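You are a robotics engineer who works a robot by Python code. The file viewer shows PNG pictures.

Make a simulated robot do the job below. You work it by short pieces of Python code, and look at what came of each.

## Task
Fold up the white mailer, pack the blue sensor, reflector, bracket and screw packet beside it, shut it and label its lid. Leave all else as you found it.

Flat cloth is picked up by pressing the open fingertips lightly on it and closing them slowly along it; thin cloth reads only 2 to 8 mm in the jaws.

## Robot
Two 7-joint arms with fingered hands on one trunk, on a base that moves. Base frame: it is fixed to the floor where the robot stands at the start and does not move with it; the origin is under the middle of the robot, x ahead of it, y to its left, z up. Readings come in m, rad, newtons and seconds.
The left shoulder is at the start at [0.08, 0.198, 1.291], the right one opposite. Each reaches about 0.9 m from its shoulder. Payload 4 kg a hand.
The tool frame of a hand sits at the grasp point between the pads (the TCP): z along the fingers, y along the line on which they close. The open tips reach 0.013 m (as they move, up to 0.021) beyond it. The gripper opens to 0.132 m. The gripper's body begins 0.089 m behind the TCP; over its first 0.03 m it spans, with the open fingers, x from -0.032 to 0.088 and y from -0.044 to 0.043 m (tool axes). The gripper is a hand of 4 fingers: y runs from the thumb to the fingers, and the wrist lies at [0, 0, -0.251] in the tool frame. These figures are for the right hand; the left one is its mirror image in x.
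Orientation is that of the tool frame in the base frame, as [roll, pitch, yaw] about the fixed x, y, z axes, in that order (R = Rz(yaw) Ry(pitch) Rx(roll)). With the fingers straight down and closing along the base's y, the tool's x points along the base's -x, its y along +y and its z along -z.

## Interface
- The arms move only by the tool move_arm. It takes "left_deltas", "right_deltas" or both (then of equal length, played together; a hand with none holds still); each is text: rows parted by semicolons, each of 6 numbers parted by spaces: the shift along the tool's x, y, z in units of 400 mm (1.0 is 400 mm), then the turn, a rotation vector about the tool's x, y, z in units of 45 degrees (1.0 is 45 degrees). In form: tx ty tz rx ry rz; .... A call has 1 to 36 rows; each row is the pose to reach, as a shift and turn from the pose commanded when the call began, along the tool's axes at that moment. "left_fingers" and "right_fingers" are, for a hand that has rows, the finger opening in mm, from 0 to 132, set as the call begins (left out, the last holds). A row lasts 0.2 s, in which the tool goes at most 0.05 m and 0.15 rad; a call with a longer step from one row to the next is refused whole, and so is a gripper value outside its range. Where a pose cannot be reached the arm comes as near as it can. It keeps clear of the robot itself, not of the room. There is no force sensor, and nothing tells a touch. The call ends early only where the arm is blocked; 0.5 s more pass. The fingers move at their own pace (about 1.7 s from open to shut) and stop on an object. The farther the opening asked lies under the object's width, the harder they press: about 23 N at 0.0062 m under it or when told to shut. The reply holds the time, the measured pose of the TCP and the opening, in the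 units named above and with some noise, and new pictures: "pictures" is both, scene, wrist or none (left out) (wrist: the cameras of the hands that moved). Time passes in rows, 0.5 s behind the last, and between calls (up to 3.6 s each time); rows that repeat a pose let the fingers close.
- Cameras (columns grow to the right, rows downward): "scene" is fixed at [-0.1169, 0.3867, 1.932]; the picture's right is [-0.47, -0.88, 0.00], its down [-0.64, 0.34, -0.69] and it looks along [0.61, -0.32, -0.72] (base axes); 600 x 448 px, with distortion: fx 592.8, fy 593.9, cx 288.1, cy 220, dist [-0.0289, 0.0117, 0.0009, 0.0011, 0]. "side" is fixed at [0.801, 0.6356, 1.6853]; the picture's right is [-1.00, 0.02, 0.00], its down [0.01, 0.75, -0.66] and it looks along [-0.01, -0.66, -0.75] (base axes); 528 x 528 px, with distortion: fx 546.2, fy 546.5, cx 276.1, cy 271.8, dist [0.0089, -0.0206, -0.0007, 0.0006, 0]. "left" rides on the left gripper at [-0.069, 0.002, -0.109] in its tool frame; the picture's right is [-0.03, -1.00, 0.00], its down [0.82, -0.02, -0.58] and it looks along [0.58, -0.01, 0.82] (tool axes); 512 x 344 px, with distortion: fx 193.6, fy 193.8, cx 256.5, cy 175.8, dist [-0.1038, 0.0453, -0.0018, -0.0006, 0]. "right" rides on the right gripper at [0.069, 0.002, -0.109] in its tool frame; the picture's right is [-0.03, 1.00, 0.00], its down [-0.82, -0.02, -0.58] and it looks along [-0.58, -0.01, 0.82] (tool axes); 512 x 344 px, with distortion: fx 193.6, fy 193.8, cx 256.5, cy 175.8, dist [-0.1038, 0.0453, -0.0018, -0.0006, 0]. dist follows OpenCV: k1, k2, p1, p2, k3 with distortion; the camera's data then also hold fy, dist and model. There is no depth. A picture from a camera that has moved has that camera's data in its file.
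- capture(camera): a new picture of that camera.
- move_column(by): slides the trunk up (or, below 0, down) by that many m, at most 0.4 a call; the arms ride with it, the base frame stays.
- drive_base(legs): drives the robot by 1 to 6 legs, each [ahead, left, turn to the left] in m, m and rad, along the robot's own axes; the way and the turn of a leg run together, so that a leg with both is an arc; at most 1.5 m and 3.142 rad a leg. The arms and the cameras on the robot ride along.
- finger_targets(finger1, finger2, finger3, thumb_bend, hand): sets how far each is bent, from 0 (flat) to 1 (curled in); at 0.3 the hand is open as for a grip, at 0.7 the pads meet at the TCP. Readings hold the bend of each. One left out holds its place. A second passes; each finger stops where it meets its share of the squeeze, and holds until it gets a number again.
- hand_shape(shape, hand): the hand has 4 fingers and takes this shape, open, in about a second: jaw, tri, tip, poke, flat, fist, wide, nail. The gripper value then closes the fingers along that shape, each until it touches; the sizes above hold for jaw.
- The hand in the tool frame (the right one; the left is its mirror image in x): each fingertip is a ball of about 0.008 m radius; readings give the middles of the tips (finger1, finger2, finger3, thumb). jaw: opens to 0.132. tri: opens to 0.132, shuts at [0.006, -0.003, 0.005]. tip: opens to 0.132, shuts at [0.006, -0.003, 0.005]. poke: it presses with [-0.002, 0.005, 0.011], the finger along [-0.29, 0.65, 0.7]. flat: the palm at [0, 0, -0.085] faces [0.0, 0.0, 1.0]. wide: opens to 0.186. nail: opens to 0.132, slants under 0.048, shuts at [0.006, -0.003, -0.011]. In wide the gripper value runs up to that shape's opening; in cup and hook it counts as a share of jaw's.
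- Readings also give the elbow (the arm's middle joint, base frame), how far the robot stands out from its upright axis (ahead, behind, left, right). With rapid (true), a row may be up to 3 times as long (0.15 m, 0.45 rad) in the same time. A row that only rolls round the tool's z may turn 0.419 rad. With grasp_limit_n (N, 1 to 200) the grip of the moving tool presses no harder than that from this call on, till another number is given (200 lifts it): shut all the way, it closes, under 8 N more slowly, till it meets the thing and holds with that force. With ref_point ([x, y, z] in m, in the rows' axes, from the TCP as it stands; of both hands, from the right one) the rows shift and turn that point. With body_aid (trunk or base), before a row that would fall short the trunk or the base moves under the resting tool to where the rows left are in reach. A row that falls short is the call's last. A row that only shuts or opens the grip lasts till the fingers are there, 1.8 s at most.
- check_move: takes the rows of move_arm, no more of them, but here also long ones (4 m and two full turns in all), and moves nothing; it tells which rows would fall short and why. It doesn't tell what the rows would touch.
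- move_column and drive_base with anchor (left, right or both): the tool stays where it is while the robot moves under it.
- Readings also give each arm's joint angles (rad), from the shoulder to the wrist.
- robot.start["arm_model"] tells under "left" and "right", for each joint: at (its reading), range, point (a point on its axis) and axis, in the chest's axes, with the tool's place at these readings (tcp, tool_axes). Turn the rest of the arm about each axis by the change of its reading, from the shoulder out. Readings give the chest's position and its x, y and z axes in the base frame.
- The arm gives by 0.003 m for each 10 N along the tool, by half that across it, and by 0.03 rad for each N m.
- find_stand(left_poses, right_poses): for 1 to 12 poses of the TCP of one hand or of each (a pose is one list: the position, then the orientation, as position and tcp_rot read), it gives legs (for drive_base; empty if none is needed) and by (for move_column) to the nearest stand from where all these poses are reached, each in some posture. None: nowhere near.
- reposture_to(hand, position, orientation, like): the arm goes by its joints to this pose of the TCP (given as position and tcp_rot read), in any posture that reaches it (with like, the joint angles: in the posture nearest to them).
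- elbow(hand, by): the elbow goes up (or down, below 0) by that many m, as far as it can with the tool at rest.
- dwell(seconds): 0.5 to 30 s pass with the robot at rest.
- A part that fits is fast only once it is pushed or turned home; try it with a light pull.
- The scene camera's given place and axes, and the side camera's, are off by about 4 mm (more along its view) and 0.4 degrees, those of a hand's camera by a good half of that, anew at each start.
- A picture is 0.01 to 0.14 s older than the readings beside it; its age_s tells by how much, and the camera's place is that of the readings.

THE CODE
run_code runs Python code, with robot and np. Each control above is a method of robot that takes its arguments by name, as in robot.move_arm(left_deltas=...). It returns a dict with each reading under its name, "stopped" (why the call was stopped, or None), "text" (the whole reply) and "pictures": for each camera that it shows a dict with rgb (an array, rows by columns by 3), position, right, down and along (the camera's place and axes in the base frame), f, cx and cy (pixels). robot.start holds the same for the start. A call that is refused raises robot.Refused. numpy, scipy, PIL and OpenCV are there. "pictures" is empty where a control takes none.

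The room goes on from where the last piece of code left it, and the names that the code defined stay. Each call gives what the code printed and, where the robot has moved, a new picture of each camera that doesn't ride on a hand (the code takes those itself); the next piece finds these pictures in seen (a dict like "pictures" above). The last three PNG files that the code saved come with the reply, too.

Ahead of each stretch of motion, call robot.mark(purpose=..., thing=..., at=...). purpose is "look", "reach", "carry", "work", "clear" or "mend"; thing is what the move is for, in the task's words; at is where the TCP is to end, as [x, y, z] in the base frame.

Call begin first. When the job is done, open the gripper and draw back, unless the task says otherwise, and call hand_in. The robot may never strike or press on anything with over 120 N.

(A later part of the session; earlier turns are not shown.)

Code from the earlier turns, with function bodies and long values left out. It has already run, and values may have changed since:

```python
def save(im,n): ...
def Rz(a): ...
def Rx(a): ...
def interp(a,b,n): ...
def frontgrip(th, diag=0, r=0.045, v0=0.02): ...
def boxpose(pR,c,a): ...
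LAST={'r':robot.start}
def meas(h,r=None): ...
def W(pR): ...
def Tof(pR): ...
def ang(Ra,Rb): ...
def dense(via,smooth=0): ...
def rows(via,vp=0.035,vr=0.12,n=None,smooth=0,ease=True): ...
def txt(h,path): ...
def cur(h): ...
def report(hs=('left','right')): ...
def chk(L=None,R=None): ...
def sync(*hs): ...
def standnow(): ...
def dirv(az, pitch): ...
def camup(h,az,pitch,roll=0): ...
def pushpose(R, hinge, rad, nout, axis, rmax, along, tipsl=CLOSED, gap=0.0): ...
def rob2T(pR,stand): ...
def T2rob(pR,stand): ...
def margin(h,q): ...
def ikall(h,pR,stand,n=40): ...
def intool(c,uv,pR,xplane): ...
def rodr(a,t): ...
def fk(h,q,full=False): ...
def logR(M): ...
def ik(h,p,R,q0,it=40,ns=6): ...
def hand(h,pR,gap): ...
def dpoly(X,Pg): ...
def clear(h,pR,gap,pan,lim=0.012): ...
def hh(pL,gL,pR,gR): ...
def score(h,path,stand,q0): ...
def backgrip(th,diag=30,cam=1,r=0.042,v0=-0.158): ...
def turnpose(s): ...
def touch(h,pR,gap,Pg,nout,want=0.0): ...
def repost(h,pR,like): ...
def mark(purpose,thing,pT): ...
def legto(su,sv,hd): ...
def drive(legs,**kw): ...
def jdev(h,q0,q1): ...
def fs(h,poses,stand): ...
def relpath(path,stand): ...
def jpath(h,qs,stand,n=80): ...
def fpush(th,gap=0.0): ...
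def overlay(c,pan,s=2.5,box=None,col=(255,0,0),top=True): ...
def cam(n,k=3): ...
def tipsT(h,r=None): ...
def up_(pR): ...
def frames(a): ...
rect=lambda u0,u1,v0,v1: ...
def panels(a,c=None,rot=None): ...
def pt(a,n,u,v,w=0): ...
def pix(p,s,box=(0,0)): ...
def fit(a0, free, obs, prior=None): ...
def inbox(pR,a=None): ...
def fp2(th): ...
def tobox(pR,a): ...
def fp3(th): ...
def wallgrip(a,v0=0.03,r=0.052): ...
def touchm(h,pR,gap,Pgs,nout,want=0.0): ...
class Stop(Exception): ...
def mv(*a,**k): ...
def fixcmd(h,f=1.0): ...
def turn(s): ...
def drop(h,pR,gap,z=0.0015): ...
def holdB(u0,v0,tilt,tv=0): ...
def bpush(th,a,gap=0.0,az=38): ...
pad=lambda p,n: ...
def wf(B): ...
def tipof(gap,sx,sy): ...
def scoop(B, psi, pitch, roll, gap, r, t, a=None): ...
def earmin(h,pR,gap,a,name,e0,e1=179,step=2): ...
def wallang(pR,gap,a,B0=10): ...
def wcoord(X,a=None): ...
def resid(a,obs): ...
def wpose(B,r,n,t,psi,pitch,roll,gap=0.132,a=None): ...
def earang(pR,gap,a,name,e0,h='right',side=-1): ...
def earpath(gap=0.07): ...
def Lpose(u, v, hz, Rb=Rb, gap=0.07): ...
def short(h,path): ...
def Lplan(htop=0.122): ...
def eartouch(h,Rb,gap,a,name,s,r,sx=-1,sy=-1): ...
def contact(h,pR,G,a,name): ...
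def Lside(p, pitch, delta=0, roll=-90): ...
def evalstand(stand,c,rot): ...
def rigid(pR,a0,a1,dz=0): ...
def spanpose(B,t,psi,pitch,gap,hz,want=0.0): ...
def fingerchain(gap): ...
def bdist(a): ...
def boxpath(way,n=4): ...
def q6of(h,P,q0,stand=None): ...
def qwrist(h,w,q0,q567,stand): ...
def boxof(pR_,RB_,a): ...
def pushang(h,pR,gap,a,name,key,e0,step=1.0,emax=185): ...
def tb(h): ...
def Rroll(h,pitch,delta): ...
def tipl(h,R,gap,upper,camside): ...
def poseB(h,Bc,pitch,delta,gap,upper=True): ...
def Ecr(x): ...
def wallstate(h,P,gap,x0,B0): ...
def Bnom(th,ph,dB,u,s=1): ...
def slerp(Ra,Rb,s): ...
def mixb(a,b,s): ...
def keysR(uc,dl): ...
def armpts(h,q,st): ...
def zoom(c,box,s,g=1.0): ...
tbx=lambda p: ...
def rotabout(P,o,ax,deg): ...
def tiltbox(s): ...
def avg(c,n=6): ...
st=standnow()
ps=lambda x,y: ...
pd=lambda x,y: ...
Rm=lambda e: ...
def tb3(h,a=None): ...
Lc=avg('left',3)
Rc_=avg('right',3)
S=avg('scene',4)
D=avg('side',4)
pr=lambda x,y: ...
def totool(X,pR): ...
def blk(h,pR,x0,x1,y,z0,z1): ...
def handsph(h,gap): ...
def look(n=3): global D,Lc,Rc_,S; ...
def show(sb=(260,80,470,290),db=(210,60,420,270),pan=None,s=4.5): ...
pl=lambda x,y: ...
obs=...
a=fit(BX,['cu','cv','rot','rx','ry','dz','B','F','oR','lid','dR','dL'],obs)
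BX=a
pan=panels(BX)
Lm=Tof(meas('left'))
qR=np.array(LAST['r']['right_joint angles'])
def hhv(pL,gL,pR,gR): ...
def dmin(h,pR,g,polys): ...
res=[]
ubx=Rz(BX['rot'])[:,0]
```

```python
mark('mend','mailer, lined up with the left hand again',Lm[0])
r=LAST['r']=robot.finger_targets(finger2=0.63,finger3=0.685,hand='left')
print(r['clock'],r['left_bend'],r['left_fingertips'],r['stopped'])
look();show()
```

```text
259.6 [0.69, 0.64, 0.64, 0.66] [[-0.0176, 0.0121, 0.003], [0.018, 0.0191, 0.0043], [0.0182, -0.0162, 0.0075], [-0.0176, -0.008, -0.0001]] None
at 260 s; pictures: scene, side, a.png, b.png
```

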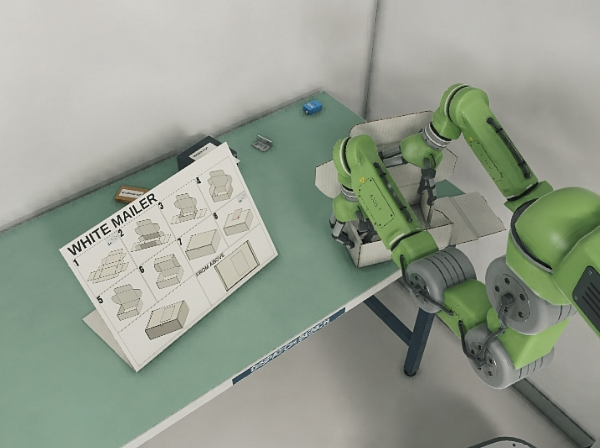

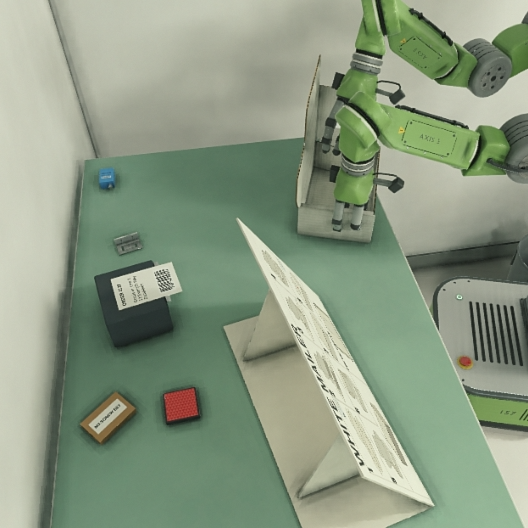

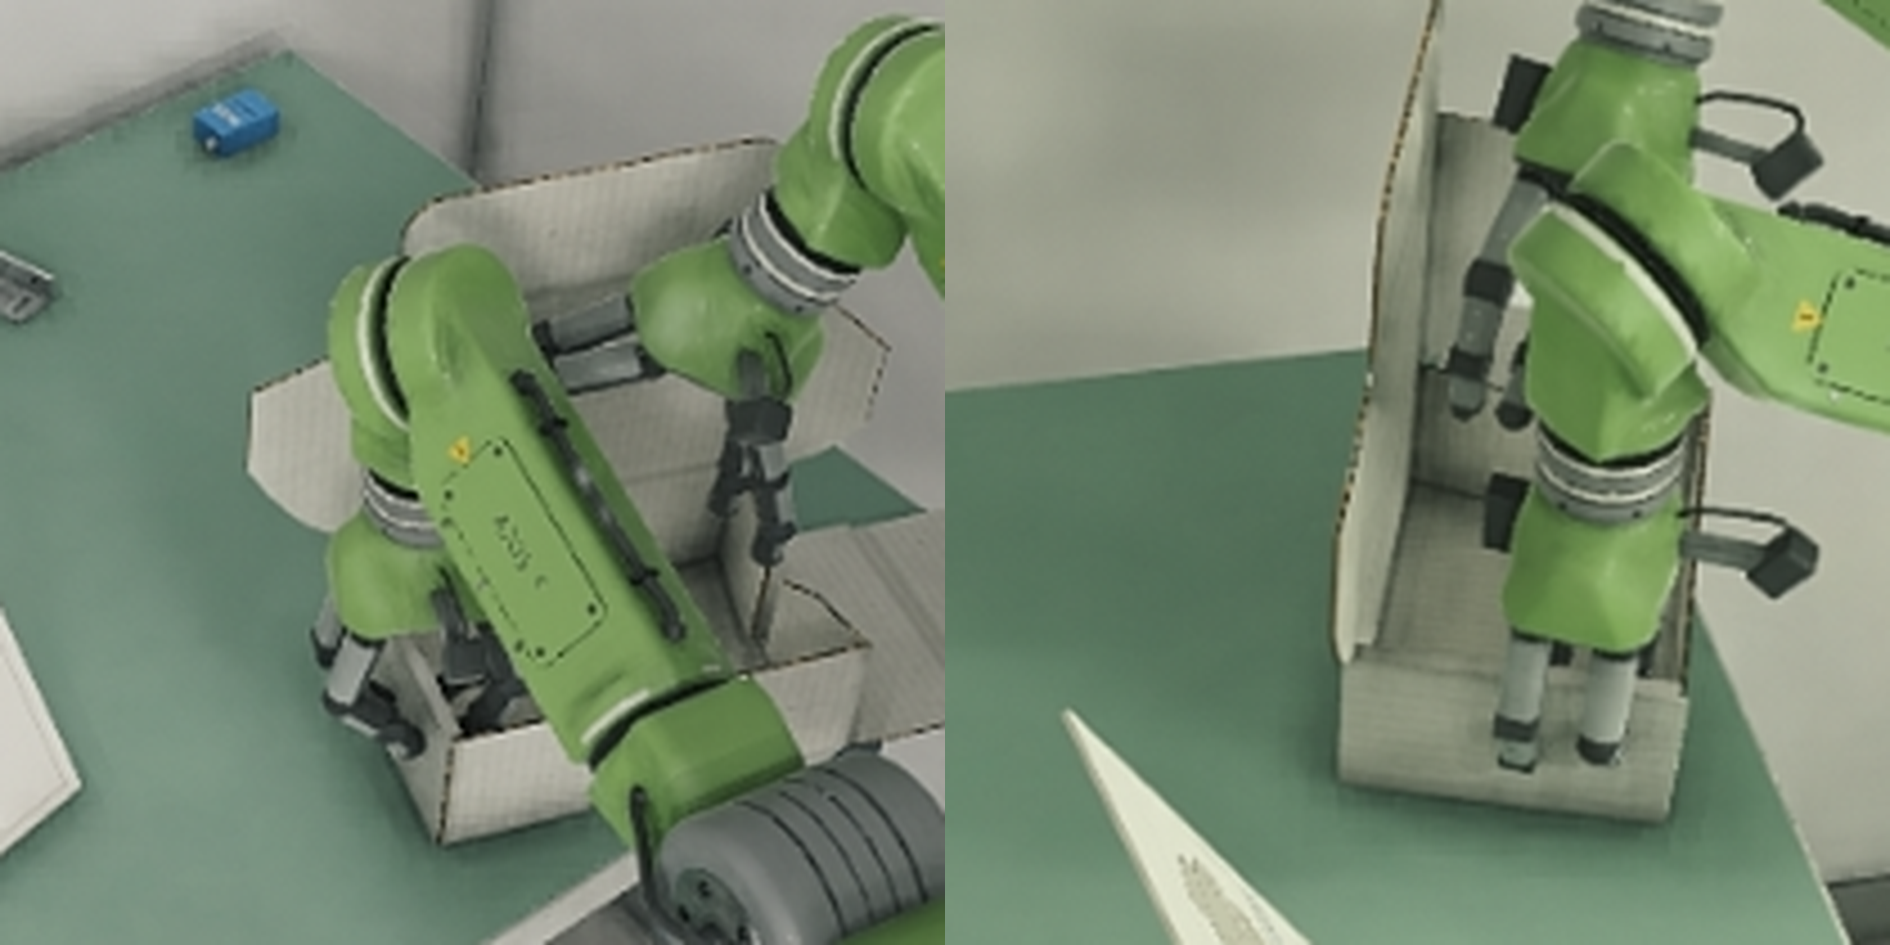

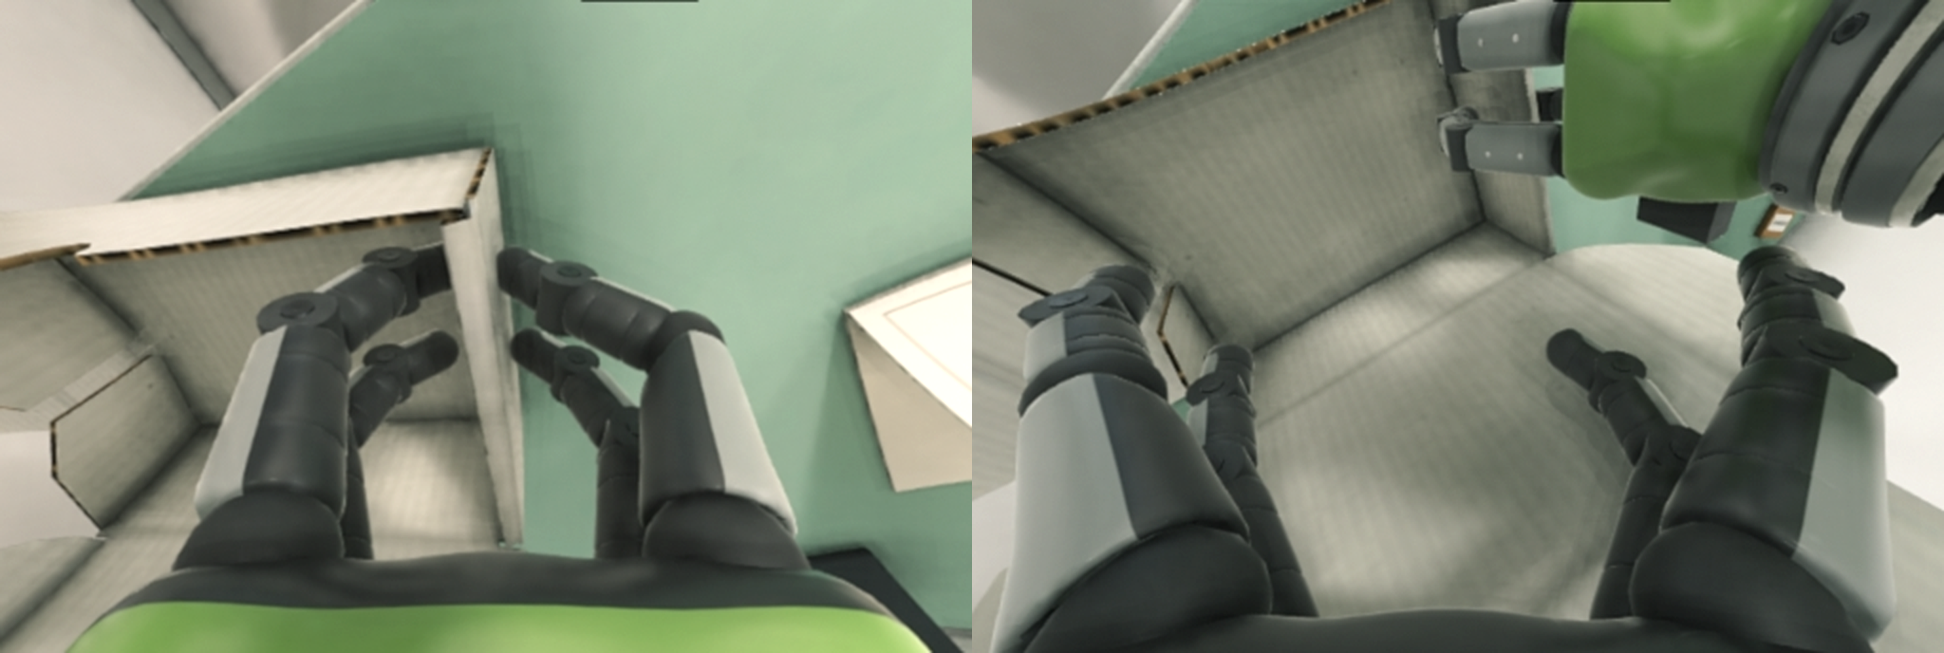

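```python
obs=[(S,ps(440,843),'base',(-0.079,0.1185)),(S,ps(452,742),'oL',(-0.0765,0.195)),
(S,ps(869,646),'F',(-0.1565,-0.1135)),(S,ps(851,740),'base',(-0.0775,-0.1175)),
(D,pd(1340,780),'base',(0.079,0.1185)),(D,pd(1341,668),'oL',(0.0765,0.195)),(D,pd(1688,695),'oL',(-0.0765,0.195)),(D,pd(1668,822),'base',(-0.079,0.1185)),
(S,ps(890,349),'dR',(0.274,-0.178)),(S,ps(252,393),'dL',(0.274,0.178)),(D,pd(1370,380),'lid',(0.298,0.108)),(D,pd(1440,113),'lid',(0.298,-0.108)),(D,pd(1421,367),'B',(0.1565,-0.1115)),(D,pd(1411,481),'base',(0.076,-0.112)),
(Lc,pl(493,147),'base',(-0.079,0.1185)),(Lc,pl(523,546),'oL',(0.0765,0.197)),(Rc_,pr(1553,254),'oL',(0.0765,0.195)),(Rc_,pr(1483,222),'base',(0.076,0.109))]
a=fit(BX,['cu','cv','rot','B','F','lid','dR','dL'],obs); print(resid(a,obs))
BX=a; pan=panels(BX)
print(tb3('left'),tb3('right'))
Lm=Tof(meas('left')); tp=np.array(tipsT('left')); piv=(tp[0]+tp[3])/2
Mb=Rz(BX['rot'])
res=[]
for lp,dl in ((0,15),(6,15),(6,10),(9,10),(4,20)):
 Lt=rotabout(rotabout(Lm,piv,Mb[:,0],-lp),piv,Mb[:,1],-dl)
 print(lp,dl,np.round(tobox(Lt,BX)[1][:,2],2),clear('left',Lt,0.006,{k:pan[k] for k in ('F','base')}))
 for uc in (0.025,0.035):
  for pit in (50,56,62,70):
    for az in (-10,-5,0):
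        R_=Rz(az)@Rroll('right',pit,0)
        tl=[R_@np.array([x,y,0.005]) for x in (0.018,-0.018) for y in (0.008,-0.008)]
        lo=sorted(tl,key=lambda t:t[2])[:2]; m=np.mean(lo,0)
        p=inbox((np.array([uc,0.1125,0.081+0.008])-m,R_))
        d1=round(hhv(Lt,0.006,p,0.0)*1000); d2=round(dmin('right',p,0.0,[pan['lid'],pan['tuck'],pan['B'],pan['dR']])*1000)
        if min(d1,d2)>3:
            q_,e=ik('right',*T2rob(p,st),qR)
            res.append((d1,d2,round(e,4),lp,dl,uc,pit,az,np.round(q_[[3,5]],2)))
res.sort(key=lambda r:-min(r[0],r[1]))
for r_ in res[:30]: print(r_)
```

```text
{'cu': (-0.025, 0.0007), 'cv': (0.0272, 0.0006), 'rot': (-22.37, 0.2818), 'B': (92.3591, 1.8386), 'F': (86.6419, 2.1214), 'lid': (-1.4985, 2.7692), 'dR': (56.665, 2.9904), 'dL': (4.3575, 2.8028)} rms 0.94 max 3.45
[('base', (-0.079, 0.1185), np.float64(4.9)), ('oL', (-0.0765, 0.195), np.float64(4.9)), ('F', (-0.1565, -0.1135), np.float64(0.3)), ('base', (-0.0775, -0.1175), np.float64(4.7)), ('base', (0.079, 0.1185), np.float64(1.6)), ('oL', (0.0765, 0.195), np.float64(5.1)), ('oL', (-0.0765, 0.195), np.float64(2.9)), ('base', (-0.079, 0.1185), np.float64(1.0)), ('dR', (0.274, -0.178), np.float64(3.4)), ('dL', (0.274, 0.178), np.float64(1.6)), ('lid', (0.298, 0.108), np.float64(2.5)), ('lid', (0.298, -0.108), np.float64(0.8)), ('B', (0.1565, -0.1115), np.float64(3.0)), ('base', (0.076, -0.112), np.float64(1.2)), ('base', (-0.079, 0.1185), np.float64(4.6)), ('oL', (0.0765, 0.197), np.float64(4.3)), ('oL', (0.0765, 0.195), np.float64(1.3)), ('base', (0.076, 0.109), np.float64(2.7))]
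[[-0.0466  0.1063  0.0463]
 [-0.0124  0.0941  0.0454]
 [-0.0071  0.1288  0.0401]
 [-0.0437  0.1263  0.0483]] [[ 0.0149  0.0994  0.2097]
 [ 0.0374  0.048   0.1757]
 [ 0.0065 -0.0607  0.1204]
 [-0.0338 -0.065   0.1232]]
0 15 [ 0.25 -0.06 -0.97] []
6 15 [ 0.25 -0.16 -0.96] ['F/fing 12']
6 10 [ 0.16 -0.16 -0.97] []
9 10 [ 0.16 -0.21 -0.96] []
4 20 [ 0.33 -0.13 -0.94] ['F/fing 9']
(10, 15, np.float64(0.0), 4, 20, 0.025, 50, -10, array([ 0.97, -1.66]))
(9, 9, np.float64(0.0), 0, 15, 0.025, 50, -5, array([ 0.9 , -1.68]))
(10, 9, np.float64(0.0), 6, 15, 0.025, 50, -5, array([ 0.9 , -1.68]))
(13, 9, np.float64(0.0), 4, 20, 0.025, 50, -5, array([ 0.9 , -1.68]))
(8, 15, np.float64(0.0), 6, 15, 0.025, 50, -10, array([ 0.97, -1.66]))
(11, 8, np.float64(0.0), 6, 15, 0.025, 56, -5, array([ 0.83, -1.73]))
(8, 8, np.float64(0.0), 4, 20, 0.025, 56, -5, array([ 0.83, -1.73]))
(7, 9, np.float64(0.0), 6, 10, 0.025, 50, -5, array([ 0.9 , -1.68]))
(7, 9, np.float64(0.0), 9, 10, 0.025, 50, -5, array([ 0.9 , -1.68]))
(7, 8, np.float64(0.0), 9, 10, 0.025, 56, -5, array([ 0.83, -1.73]))
(6, 13, np.float64(0.0), 6, 15, 0.025, 56, -10, array([ 0.89, -1.72]))
(14, 5, np.float64(0.0), 6, 15, 0.035, 50, -10, array([ 0.92, -1.63]))
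(5, 13, np.float64(0.0), 6, 10, 0.025, 56, -10, array([ 0.89, -1.72]))
(5, 8, np.float64(0.0), 6, 10, 0.025, 56, -5, array([ 0.83, -1.73]))
(14, 5, np.float64(0.0), 6, 10, 0.035, 50, -10, array([ 0.92, -1.63]))
(5, 13, np.float64(0.0), 9, 10, 0.025, 56, -10, array([ 0.89, -1.72]))
(5, 11, np.float64(0.0), 9, 10, 0.025, 62, -10, array([ 0.78, -1.76]))
(5, 6, np.float64(0.0), 9, 10, 0.025, 62, -5, array([ 0.72, -1.76]))
(14, 5, np.float64(0.0), 9, 10, 0.035, 50, -10, array([ 0.92, -1.63]))
(11, 5, np.float64(0.0), 4, 20, 0.035, 50, -10, array([ 0.92, -1.63]))
(4, 6, np.float64(0.0), 6, 15, 0.025, 62, -5, array([ 0.72, -1.76]))
(4, 15, np.float64(0.0), 6, 10, 0.025, 50, -10, array([ 0.97, -1.66]))
(4, 15, np.float64(0.0), 9, 10, 0.025, 50, -10, array([ 0.97, -1.66]))
at 260 s; pictures: none, as the robot has not moved
```

```python
Lc0=cur('left'); off=Lm[0]-Lc0[0]
Mb=Rz(-28)
Lt=rotabout(rotabout(Lc0,piv-off,Mb[:,0],-5),piv-off,Mb[:,1],-17); Lt=(Lt[0]+[0,0,-0.001],Lt[1])
Rs=(cur('right')[0]+[0,0.004,-0.012],Mb@Rz(-8)@Rroll('right',54,0))
pL=rows([Lc0,Lt],n=10); pR=rows([cur('right'),Rs],n=12)
print(short('left',pL),short('right',pR))
mark('mend','left side wall of the mailer, room for pressing',Lt[0])
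r=mv(L=pL,R=pR,rf=0)
print(r['left_bend'],r['right_bend'])
look();show()
```

```text
every row is in reach every row is in reach
TEXT ["left joints allow a turn about the tool's z of: [2.094, -4.363]", "right joints allow a turn about the tool's z of: [3.142, -2.967]"]
rows 12 clock 263.2
left T [-0.0095  0.1449  0.0531] err mm [0.5 1.2 0.6] deg [ 0.3 -0.   0.3] open 0.0045 q [0.239, -0.251, 1.23, 1.007, 1.007, -2.187, -1.176]
right T [-0.0091  0.045   0.149 ] err mm [ 0.4 -0.1  1. ] deg [0.1 0.1 0.2] open 0.0342 q [-0.431, 0.511, 0.4, 1.267, 1.206, -2.133, 0.051]
[0.69, 0.64, 0.64, 0.66] [0.46, 0.71, 0.59, 0.6]
at 264 s; pictures: scene, side, a.png, b.png
```

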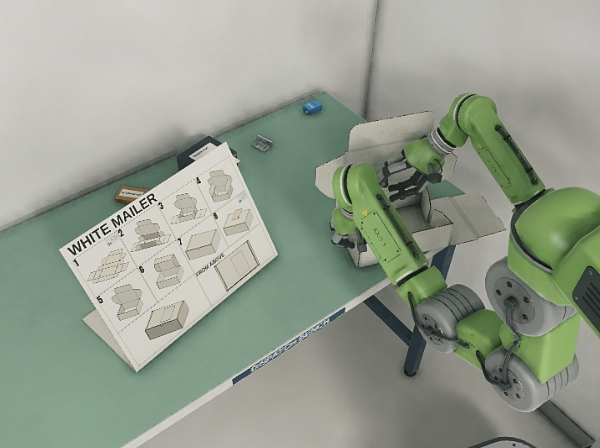

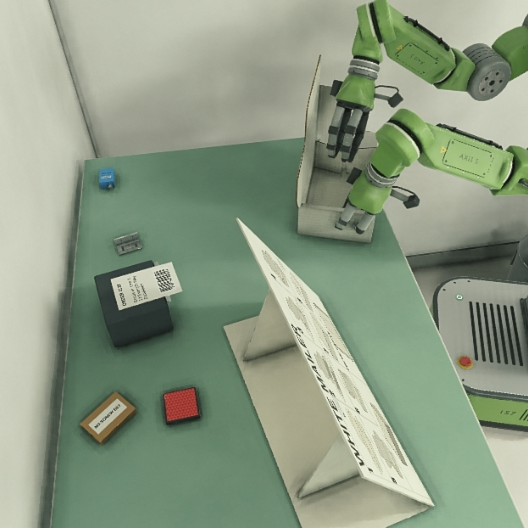

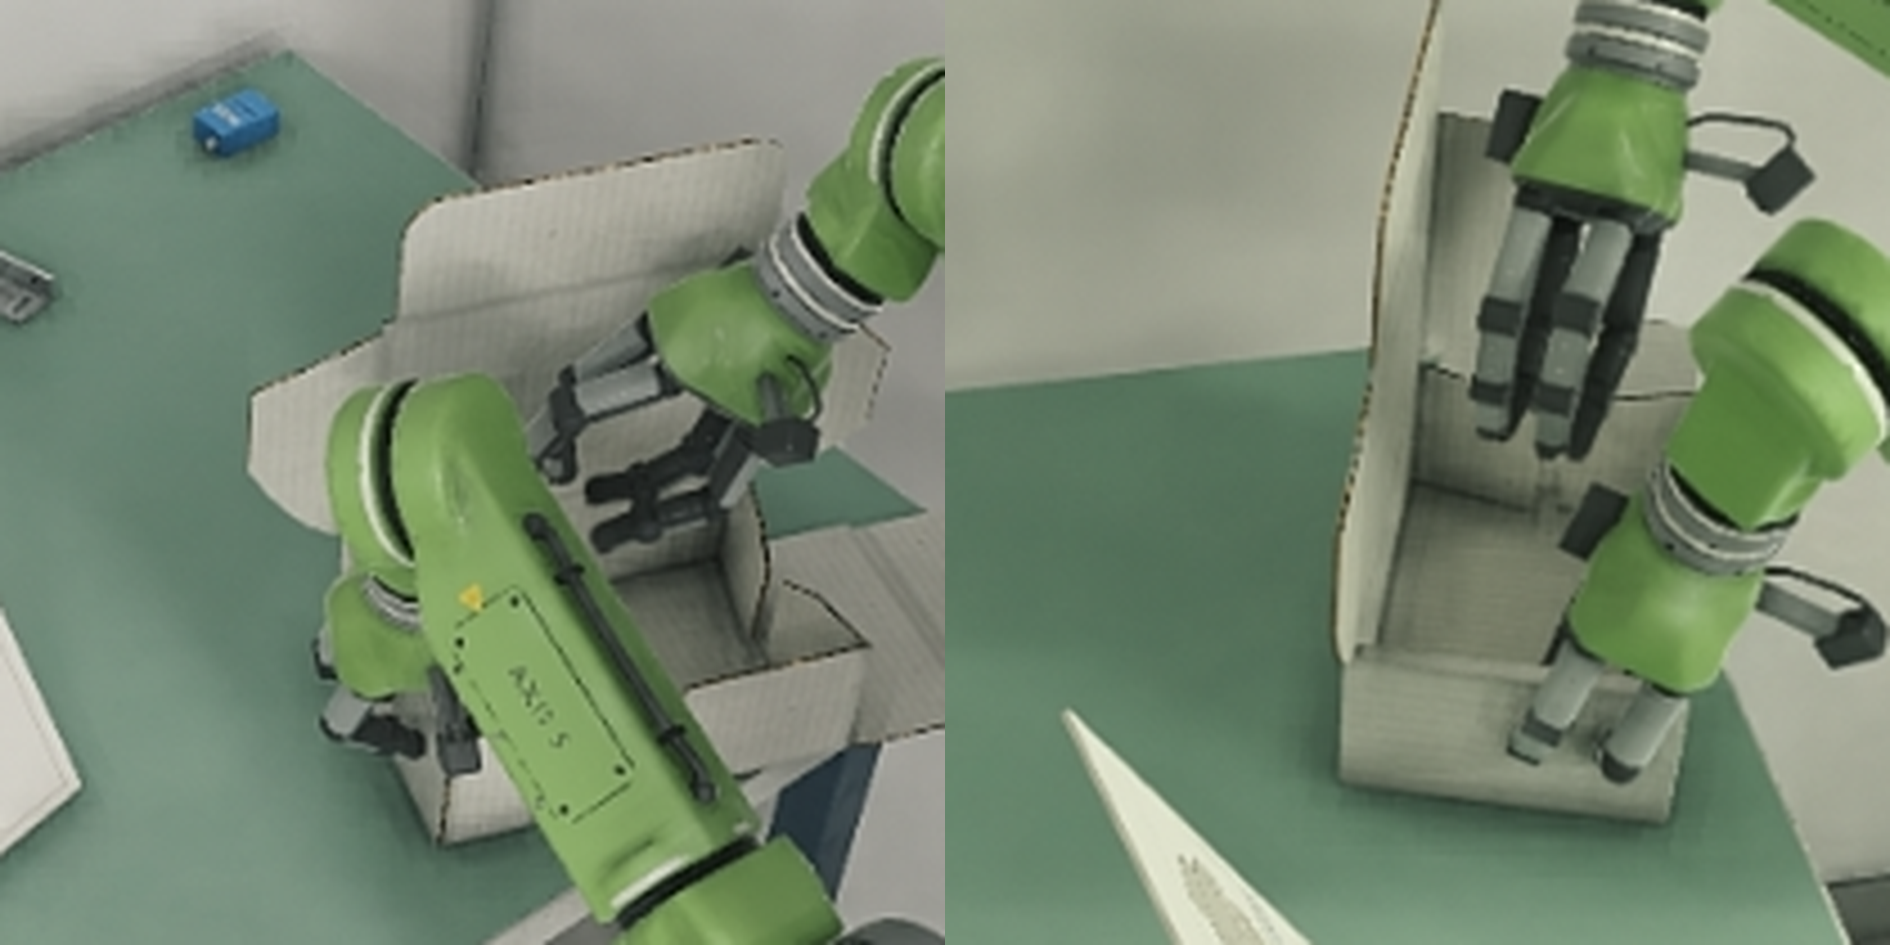

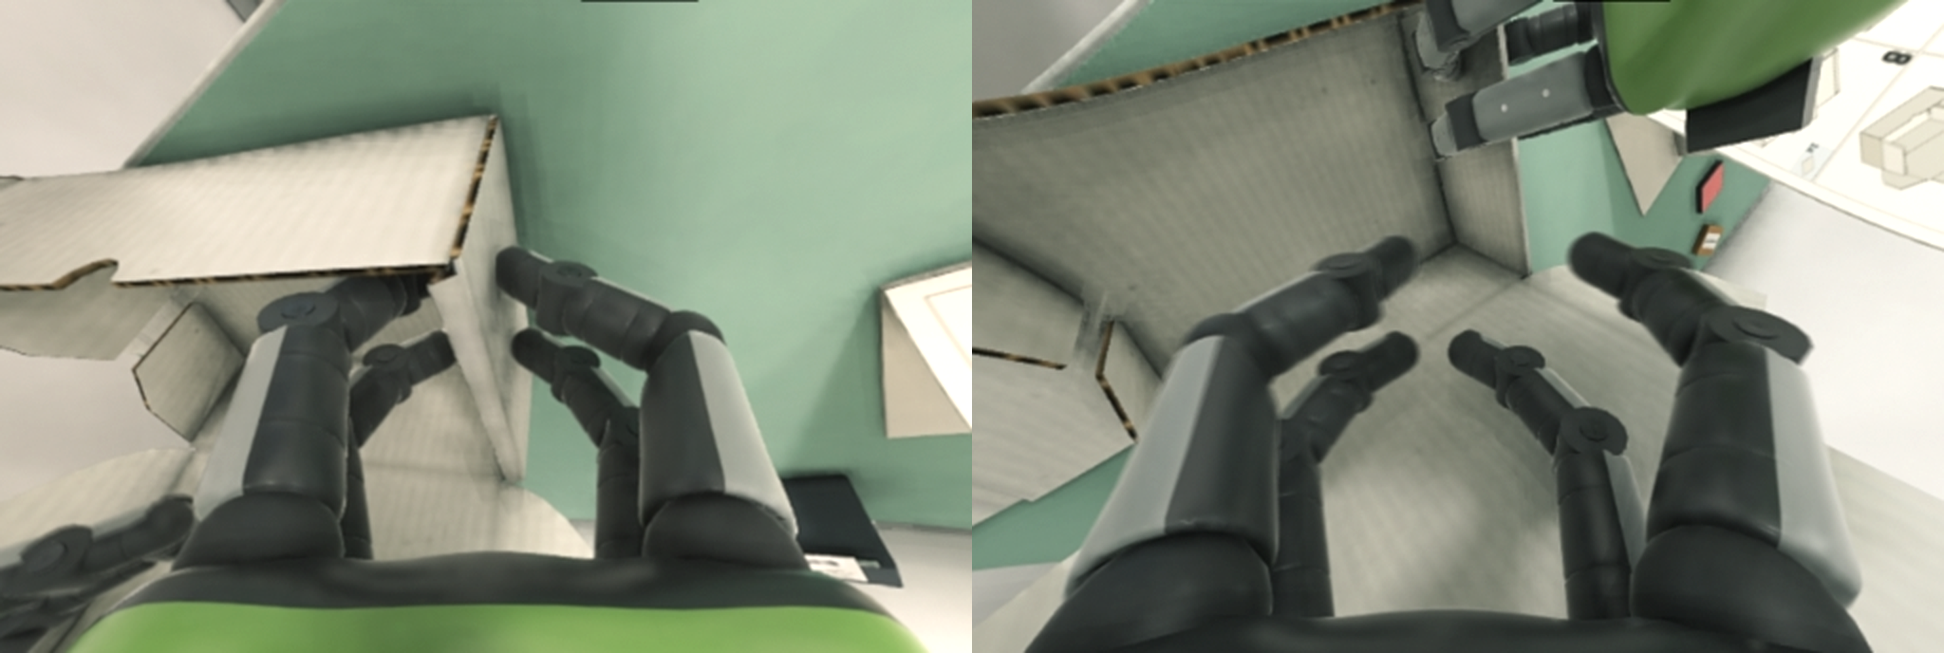

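```python
r=robot.capture(camera='right'); print(r['text'][:1400])
```

```text
taken
at 264 s; pictures: none, as the robot has not moved
```

```python
Lm=Tof(meas('left'))
a2=dict(BX); 
Rpp=Rz(-8)@Rroll('right',52,0)
Rh=inbox(((0.016,0.075,0.128),Rpp))
for aa in (BX,dict(BX,rot=-30,cu=-0.041,cv=0.031)):
    print(clear('right',Rh,0.04,panels(aa)),clear('right',Rh,0.0,panels(aa)))
print(hh(Lm,0.006,Rh,0.04),hh(Lm,0.006,Rh,0.0))
mark('reach','top of the left side wall of the mailer',Rh[0])
r=mv(L=[cur('left')],R=rows([cur('right'),Rh],n=8),rf=0,lf=0,grasp_limit_n=200)
print(r['left_bend'],r['right_bend'],r['right_fingertips'])
look();show()
```

```text
[] []
['lid/palm 5', 'tuck/wrist 1'] ['lid/palm 5', 'tuck/wrist 1']
fing-tip 19 fing-tip 16
TEXT ["left joints allow a turn about the tool's z of: [2.094, -4.363]", "right joints allow a turn about the tool's z of: [3.316, -2.793]"]
rows 8 clock 266.5
left T [-0.0097  0.1454  0.0518] err mm [ 0.3  1.6 -0.7] deg [0.4 0.  0. ] open 0.0145 q [0.239, -0.257, 1.229, 1.011, 1.004, -2.183, -1.18]
right T [0.0182 0.0892 0.1291] err mm [-0.1 -1.3  1.1] deg [ 0.  0. -0.] open 0.0 q [-0.483, 0.648, 0.276, 1.115, 1.133, -1.93, -0.157]
[0.7, 0.71, 0.69, 0.66] [0.71, 0.71, 0.71, 0.7] [[0.0175, 0.0071, 0.0049], [-0.0186, 0.0043, 0.0052], [-0.0177, -0.0043, 0.0061], [0.0189, -0.003, 0.0045]]
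at 267 s; pictures: scene, side, a.png, b.png
```

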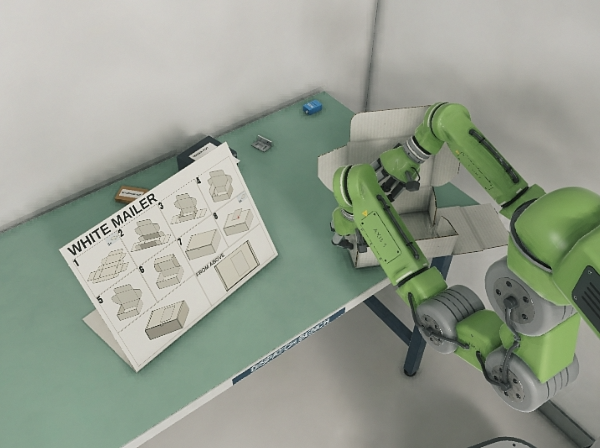

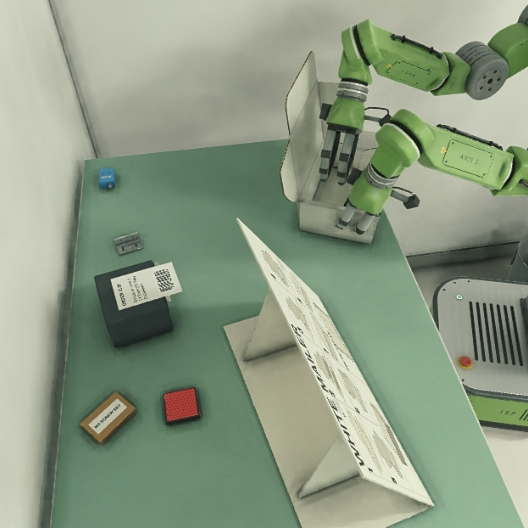

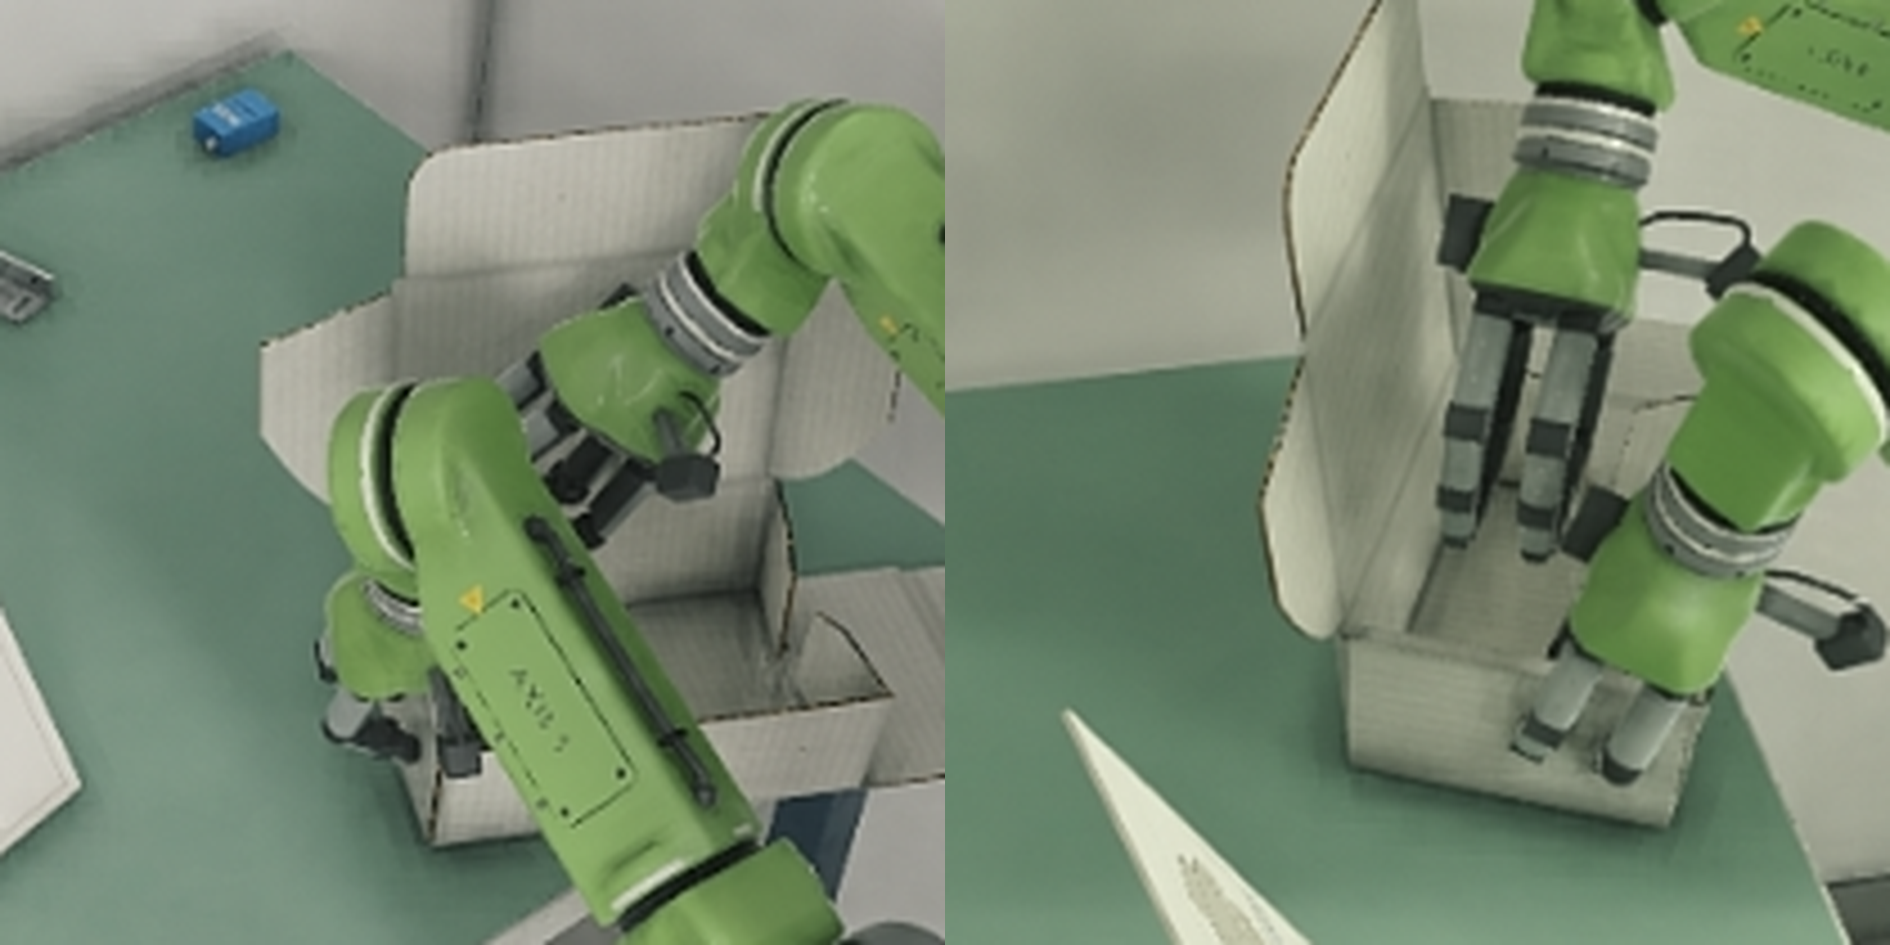

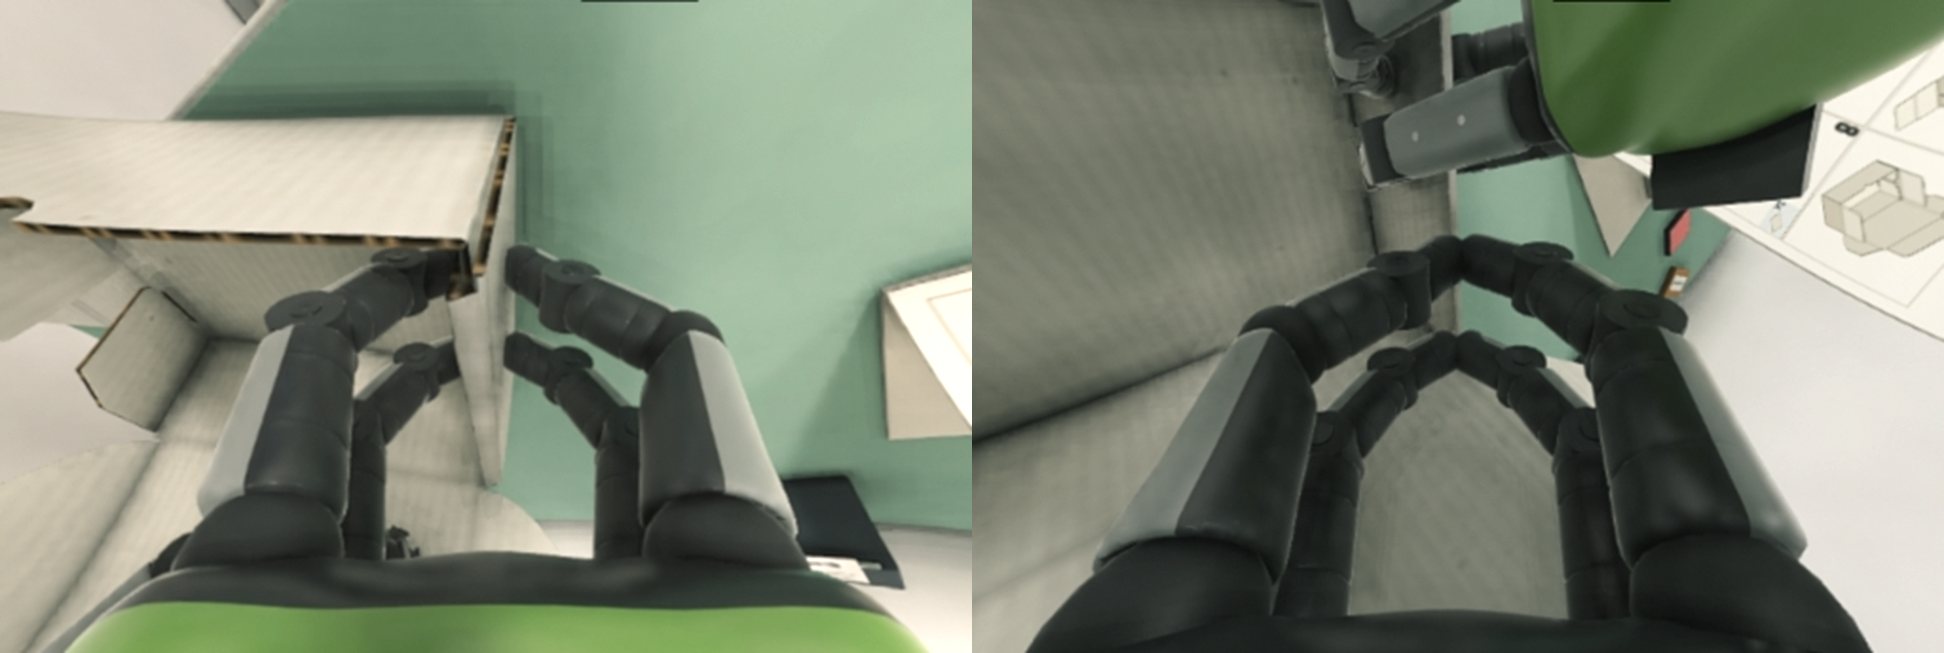

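```python
obs=[(S,ps(432,846),'base',(-0.079,0.1185)),
(S,ps(893,694),'F',(-0.1565,-0.1135)),(S,ps(868,783),'base',(-0.0775,-0.1175)),
(D,pd(1352,767),'base',(0.079,0.1185)),(D,pd(1349,648),'oL',(0.0765,0.195)),(D,pd(1666,829),'base',(-0.079,0.1185)),
(S,ps(261,347),'dL',(0.274,0.178)),(S,ps(394,282),'lid',(0.298,0.108)),(D,pd(1305,337),'lid',(0.298,0.108)),(D,pd(1432,97),'lid',(0.298,-0.108)),(S,ps(776,478),'B',(0.1565,-0.1115)),(S,ps(756,590),'base',(0.076,-0.112)),
(Lc,pl(517,116),'base',(-0.079,0.1185)),(Lc,pl(503,482),'oL',(0.0765,0.197))]
a=fit(BX,['cu','cv','rot','B','F','lid','dL'],obs); print(resid(a,obs))
BX=a; pan=panels(BX)
print(tb3('left'),tb3('right'))
save(np.hstack([zoom(Lc,(215,110,285,180),10,1.2),zoom(Lc,(230,220,290,280),700/60,1.2),zoom(Rc_,(200,60,300,200),5,1.5)]),'c.png')
show(pan=pan)
```

```text
{'cu': (-0.0408, 0.0008), 'cv': (0.0313, 0.0008), 'rot': (-29.7, 0.3069), 'B': (87.4675, 2.4669), 'F': (83.4862, 2.1287), 'lid': (-8.4371, 3.8108), 'dL': (7.696, 3.5737)} rms 1.39 max 4.55
[('base', (-0.079, 0.1185), np.float64(6.6)), ('F', (-0.1565, -0.1135), np.float64(5.6)), ('base', (-0.0775, -0.1175), np.float64(7.5)), ('base', (0.079, 0.1185), np.float64(4.5)), ('oL', (0.0765, 0.195), np.float64(4.6)), ('base', (-0.079, 0.1185), np.float64(2.7)), ('dL', (0.274, 0.178), np.float64(1.0)), ('lid', (0.298, 0.108), np.float64(2.5)), ('lid', (0.298, 0.108), np.float64(8.8)), ('lid', (0.298, -0.108), np.float64(2.0)), ('B', (0.1565, -0.1115), np.float64(2.7)), ('base', (0.076, -0.112), np.float64(5.2)), ('base', (-0.079, 0.1185), np.float64(4.3)), ('oL', (0.0765, 0.197), np.float64(6.6))]
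[[-0.0466  0.1055  0.0463]
 [-0.0114  0.1071  0.0543]
 [-0.0101  0.1264  0.0523]
 [-0.0451  0.1246  0.0433]] [[0.0051 0.0884 0.1296]
 [0.0412 0.0859 0.1276]
 [0.0402 0.0797 0.1216]
 [0.0036 0.0802 0.1237]]
at 267 s; pictures: c.png, a.png, b.png
```

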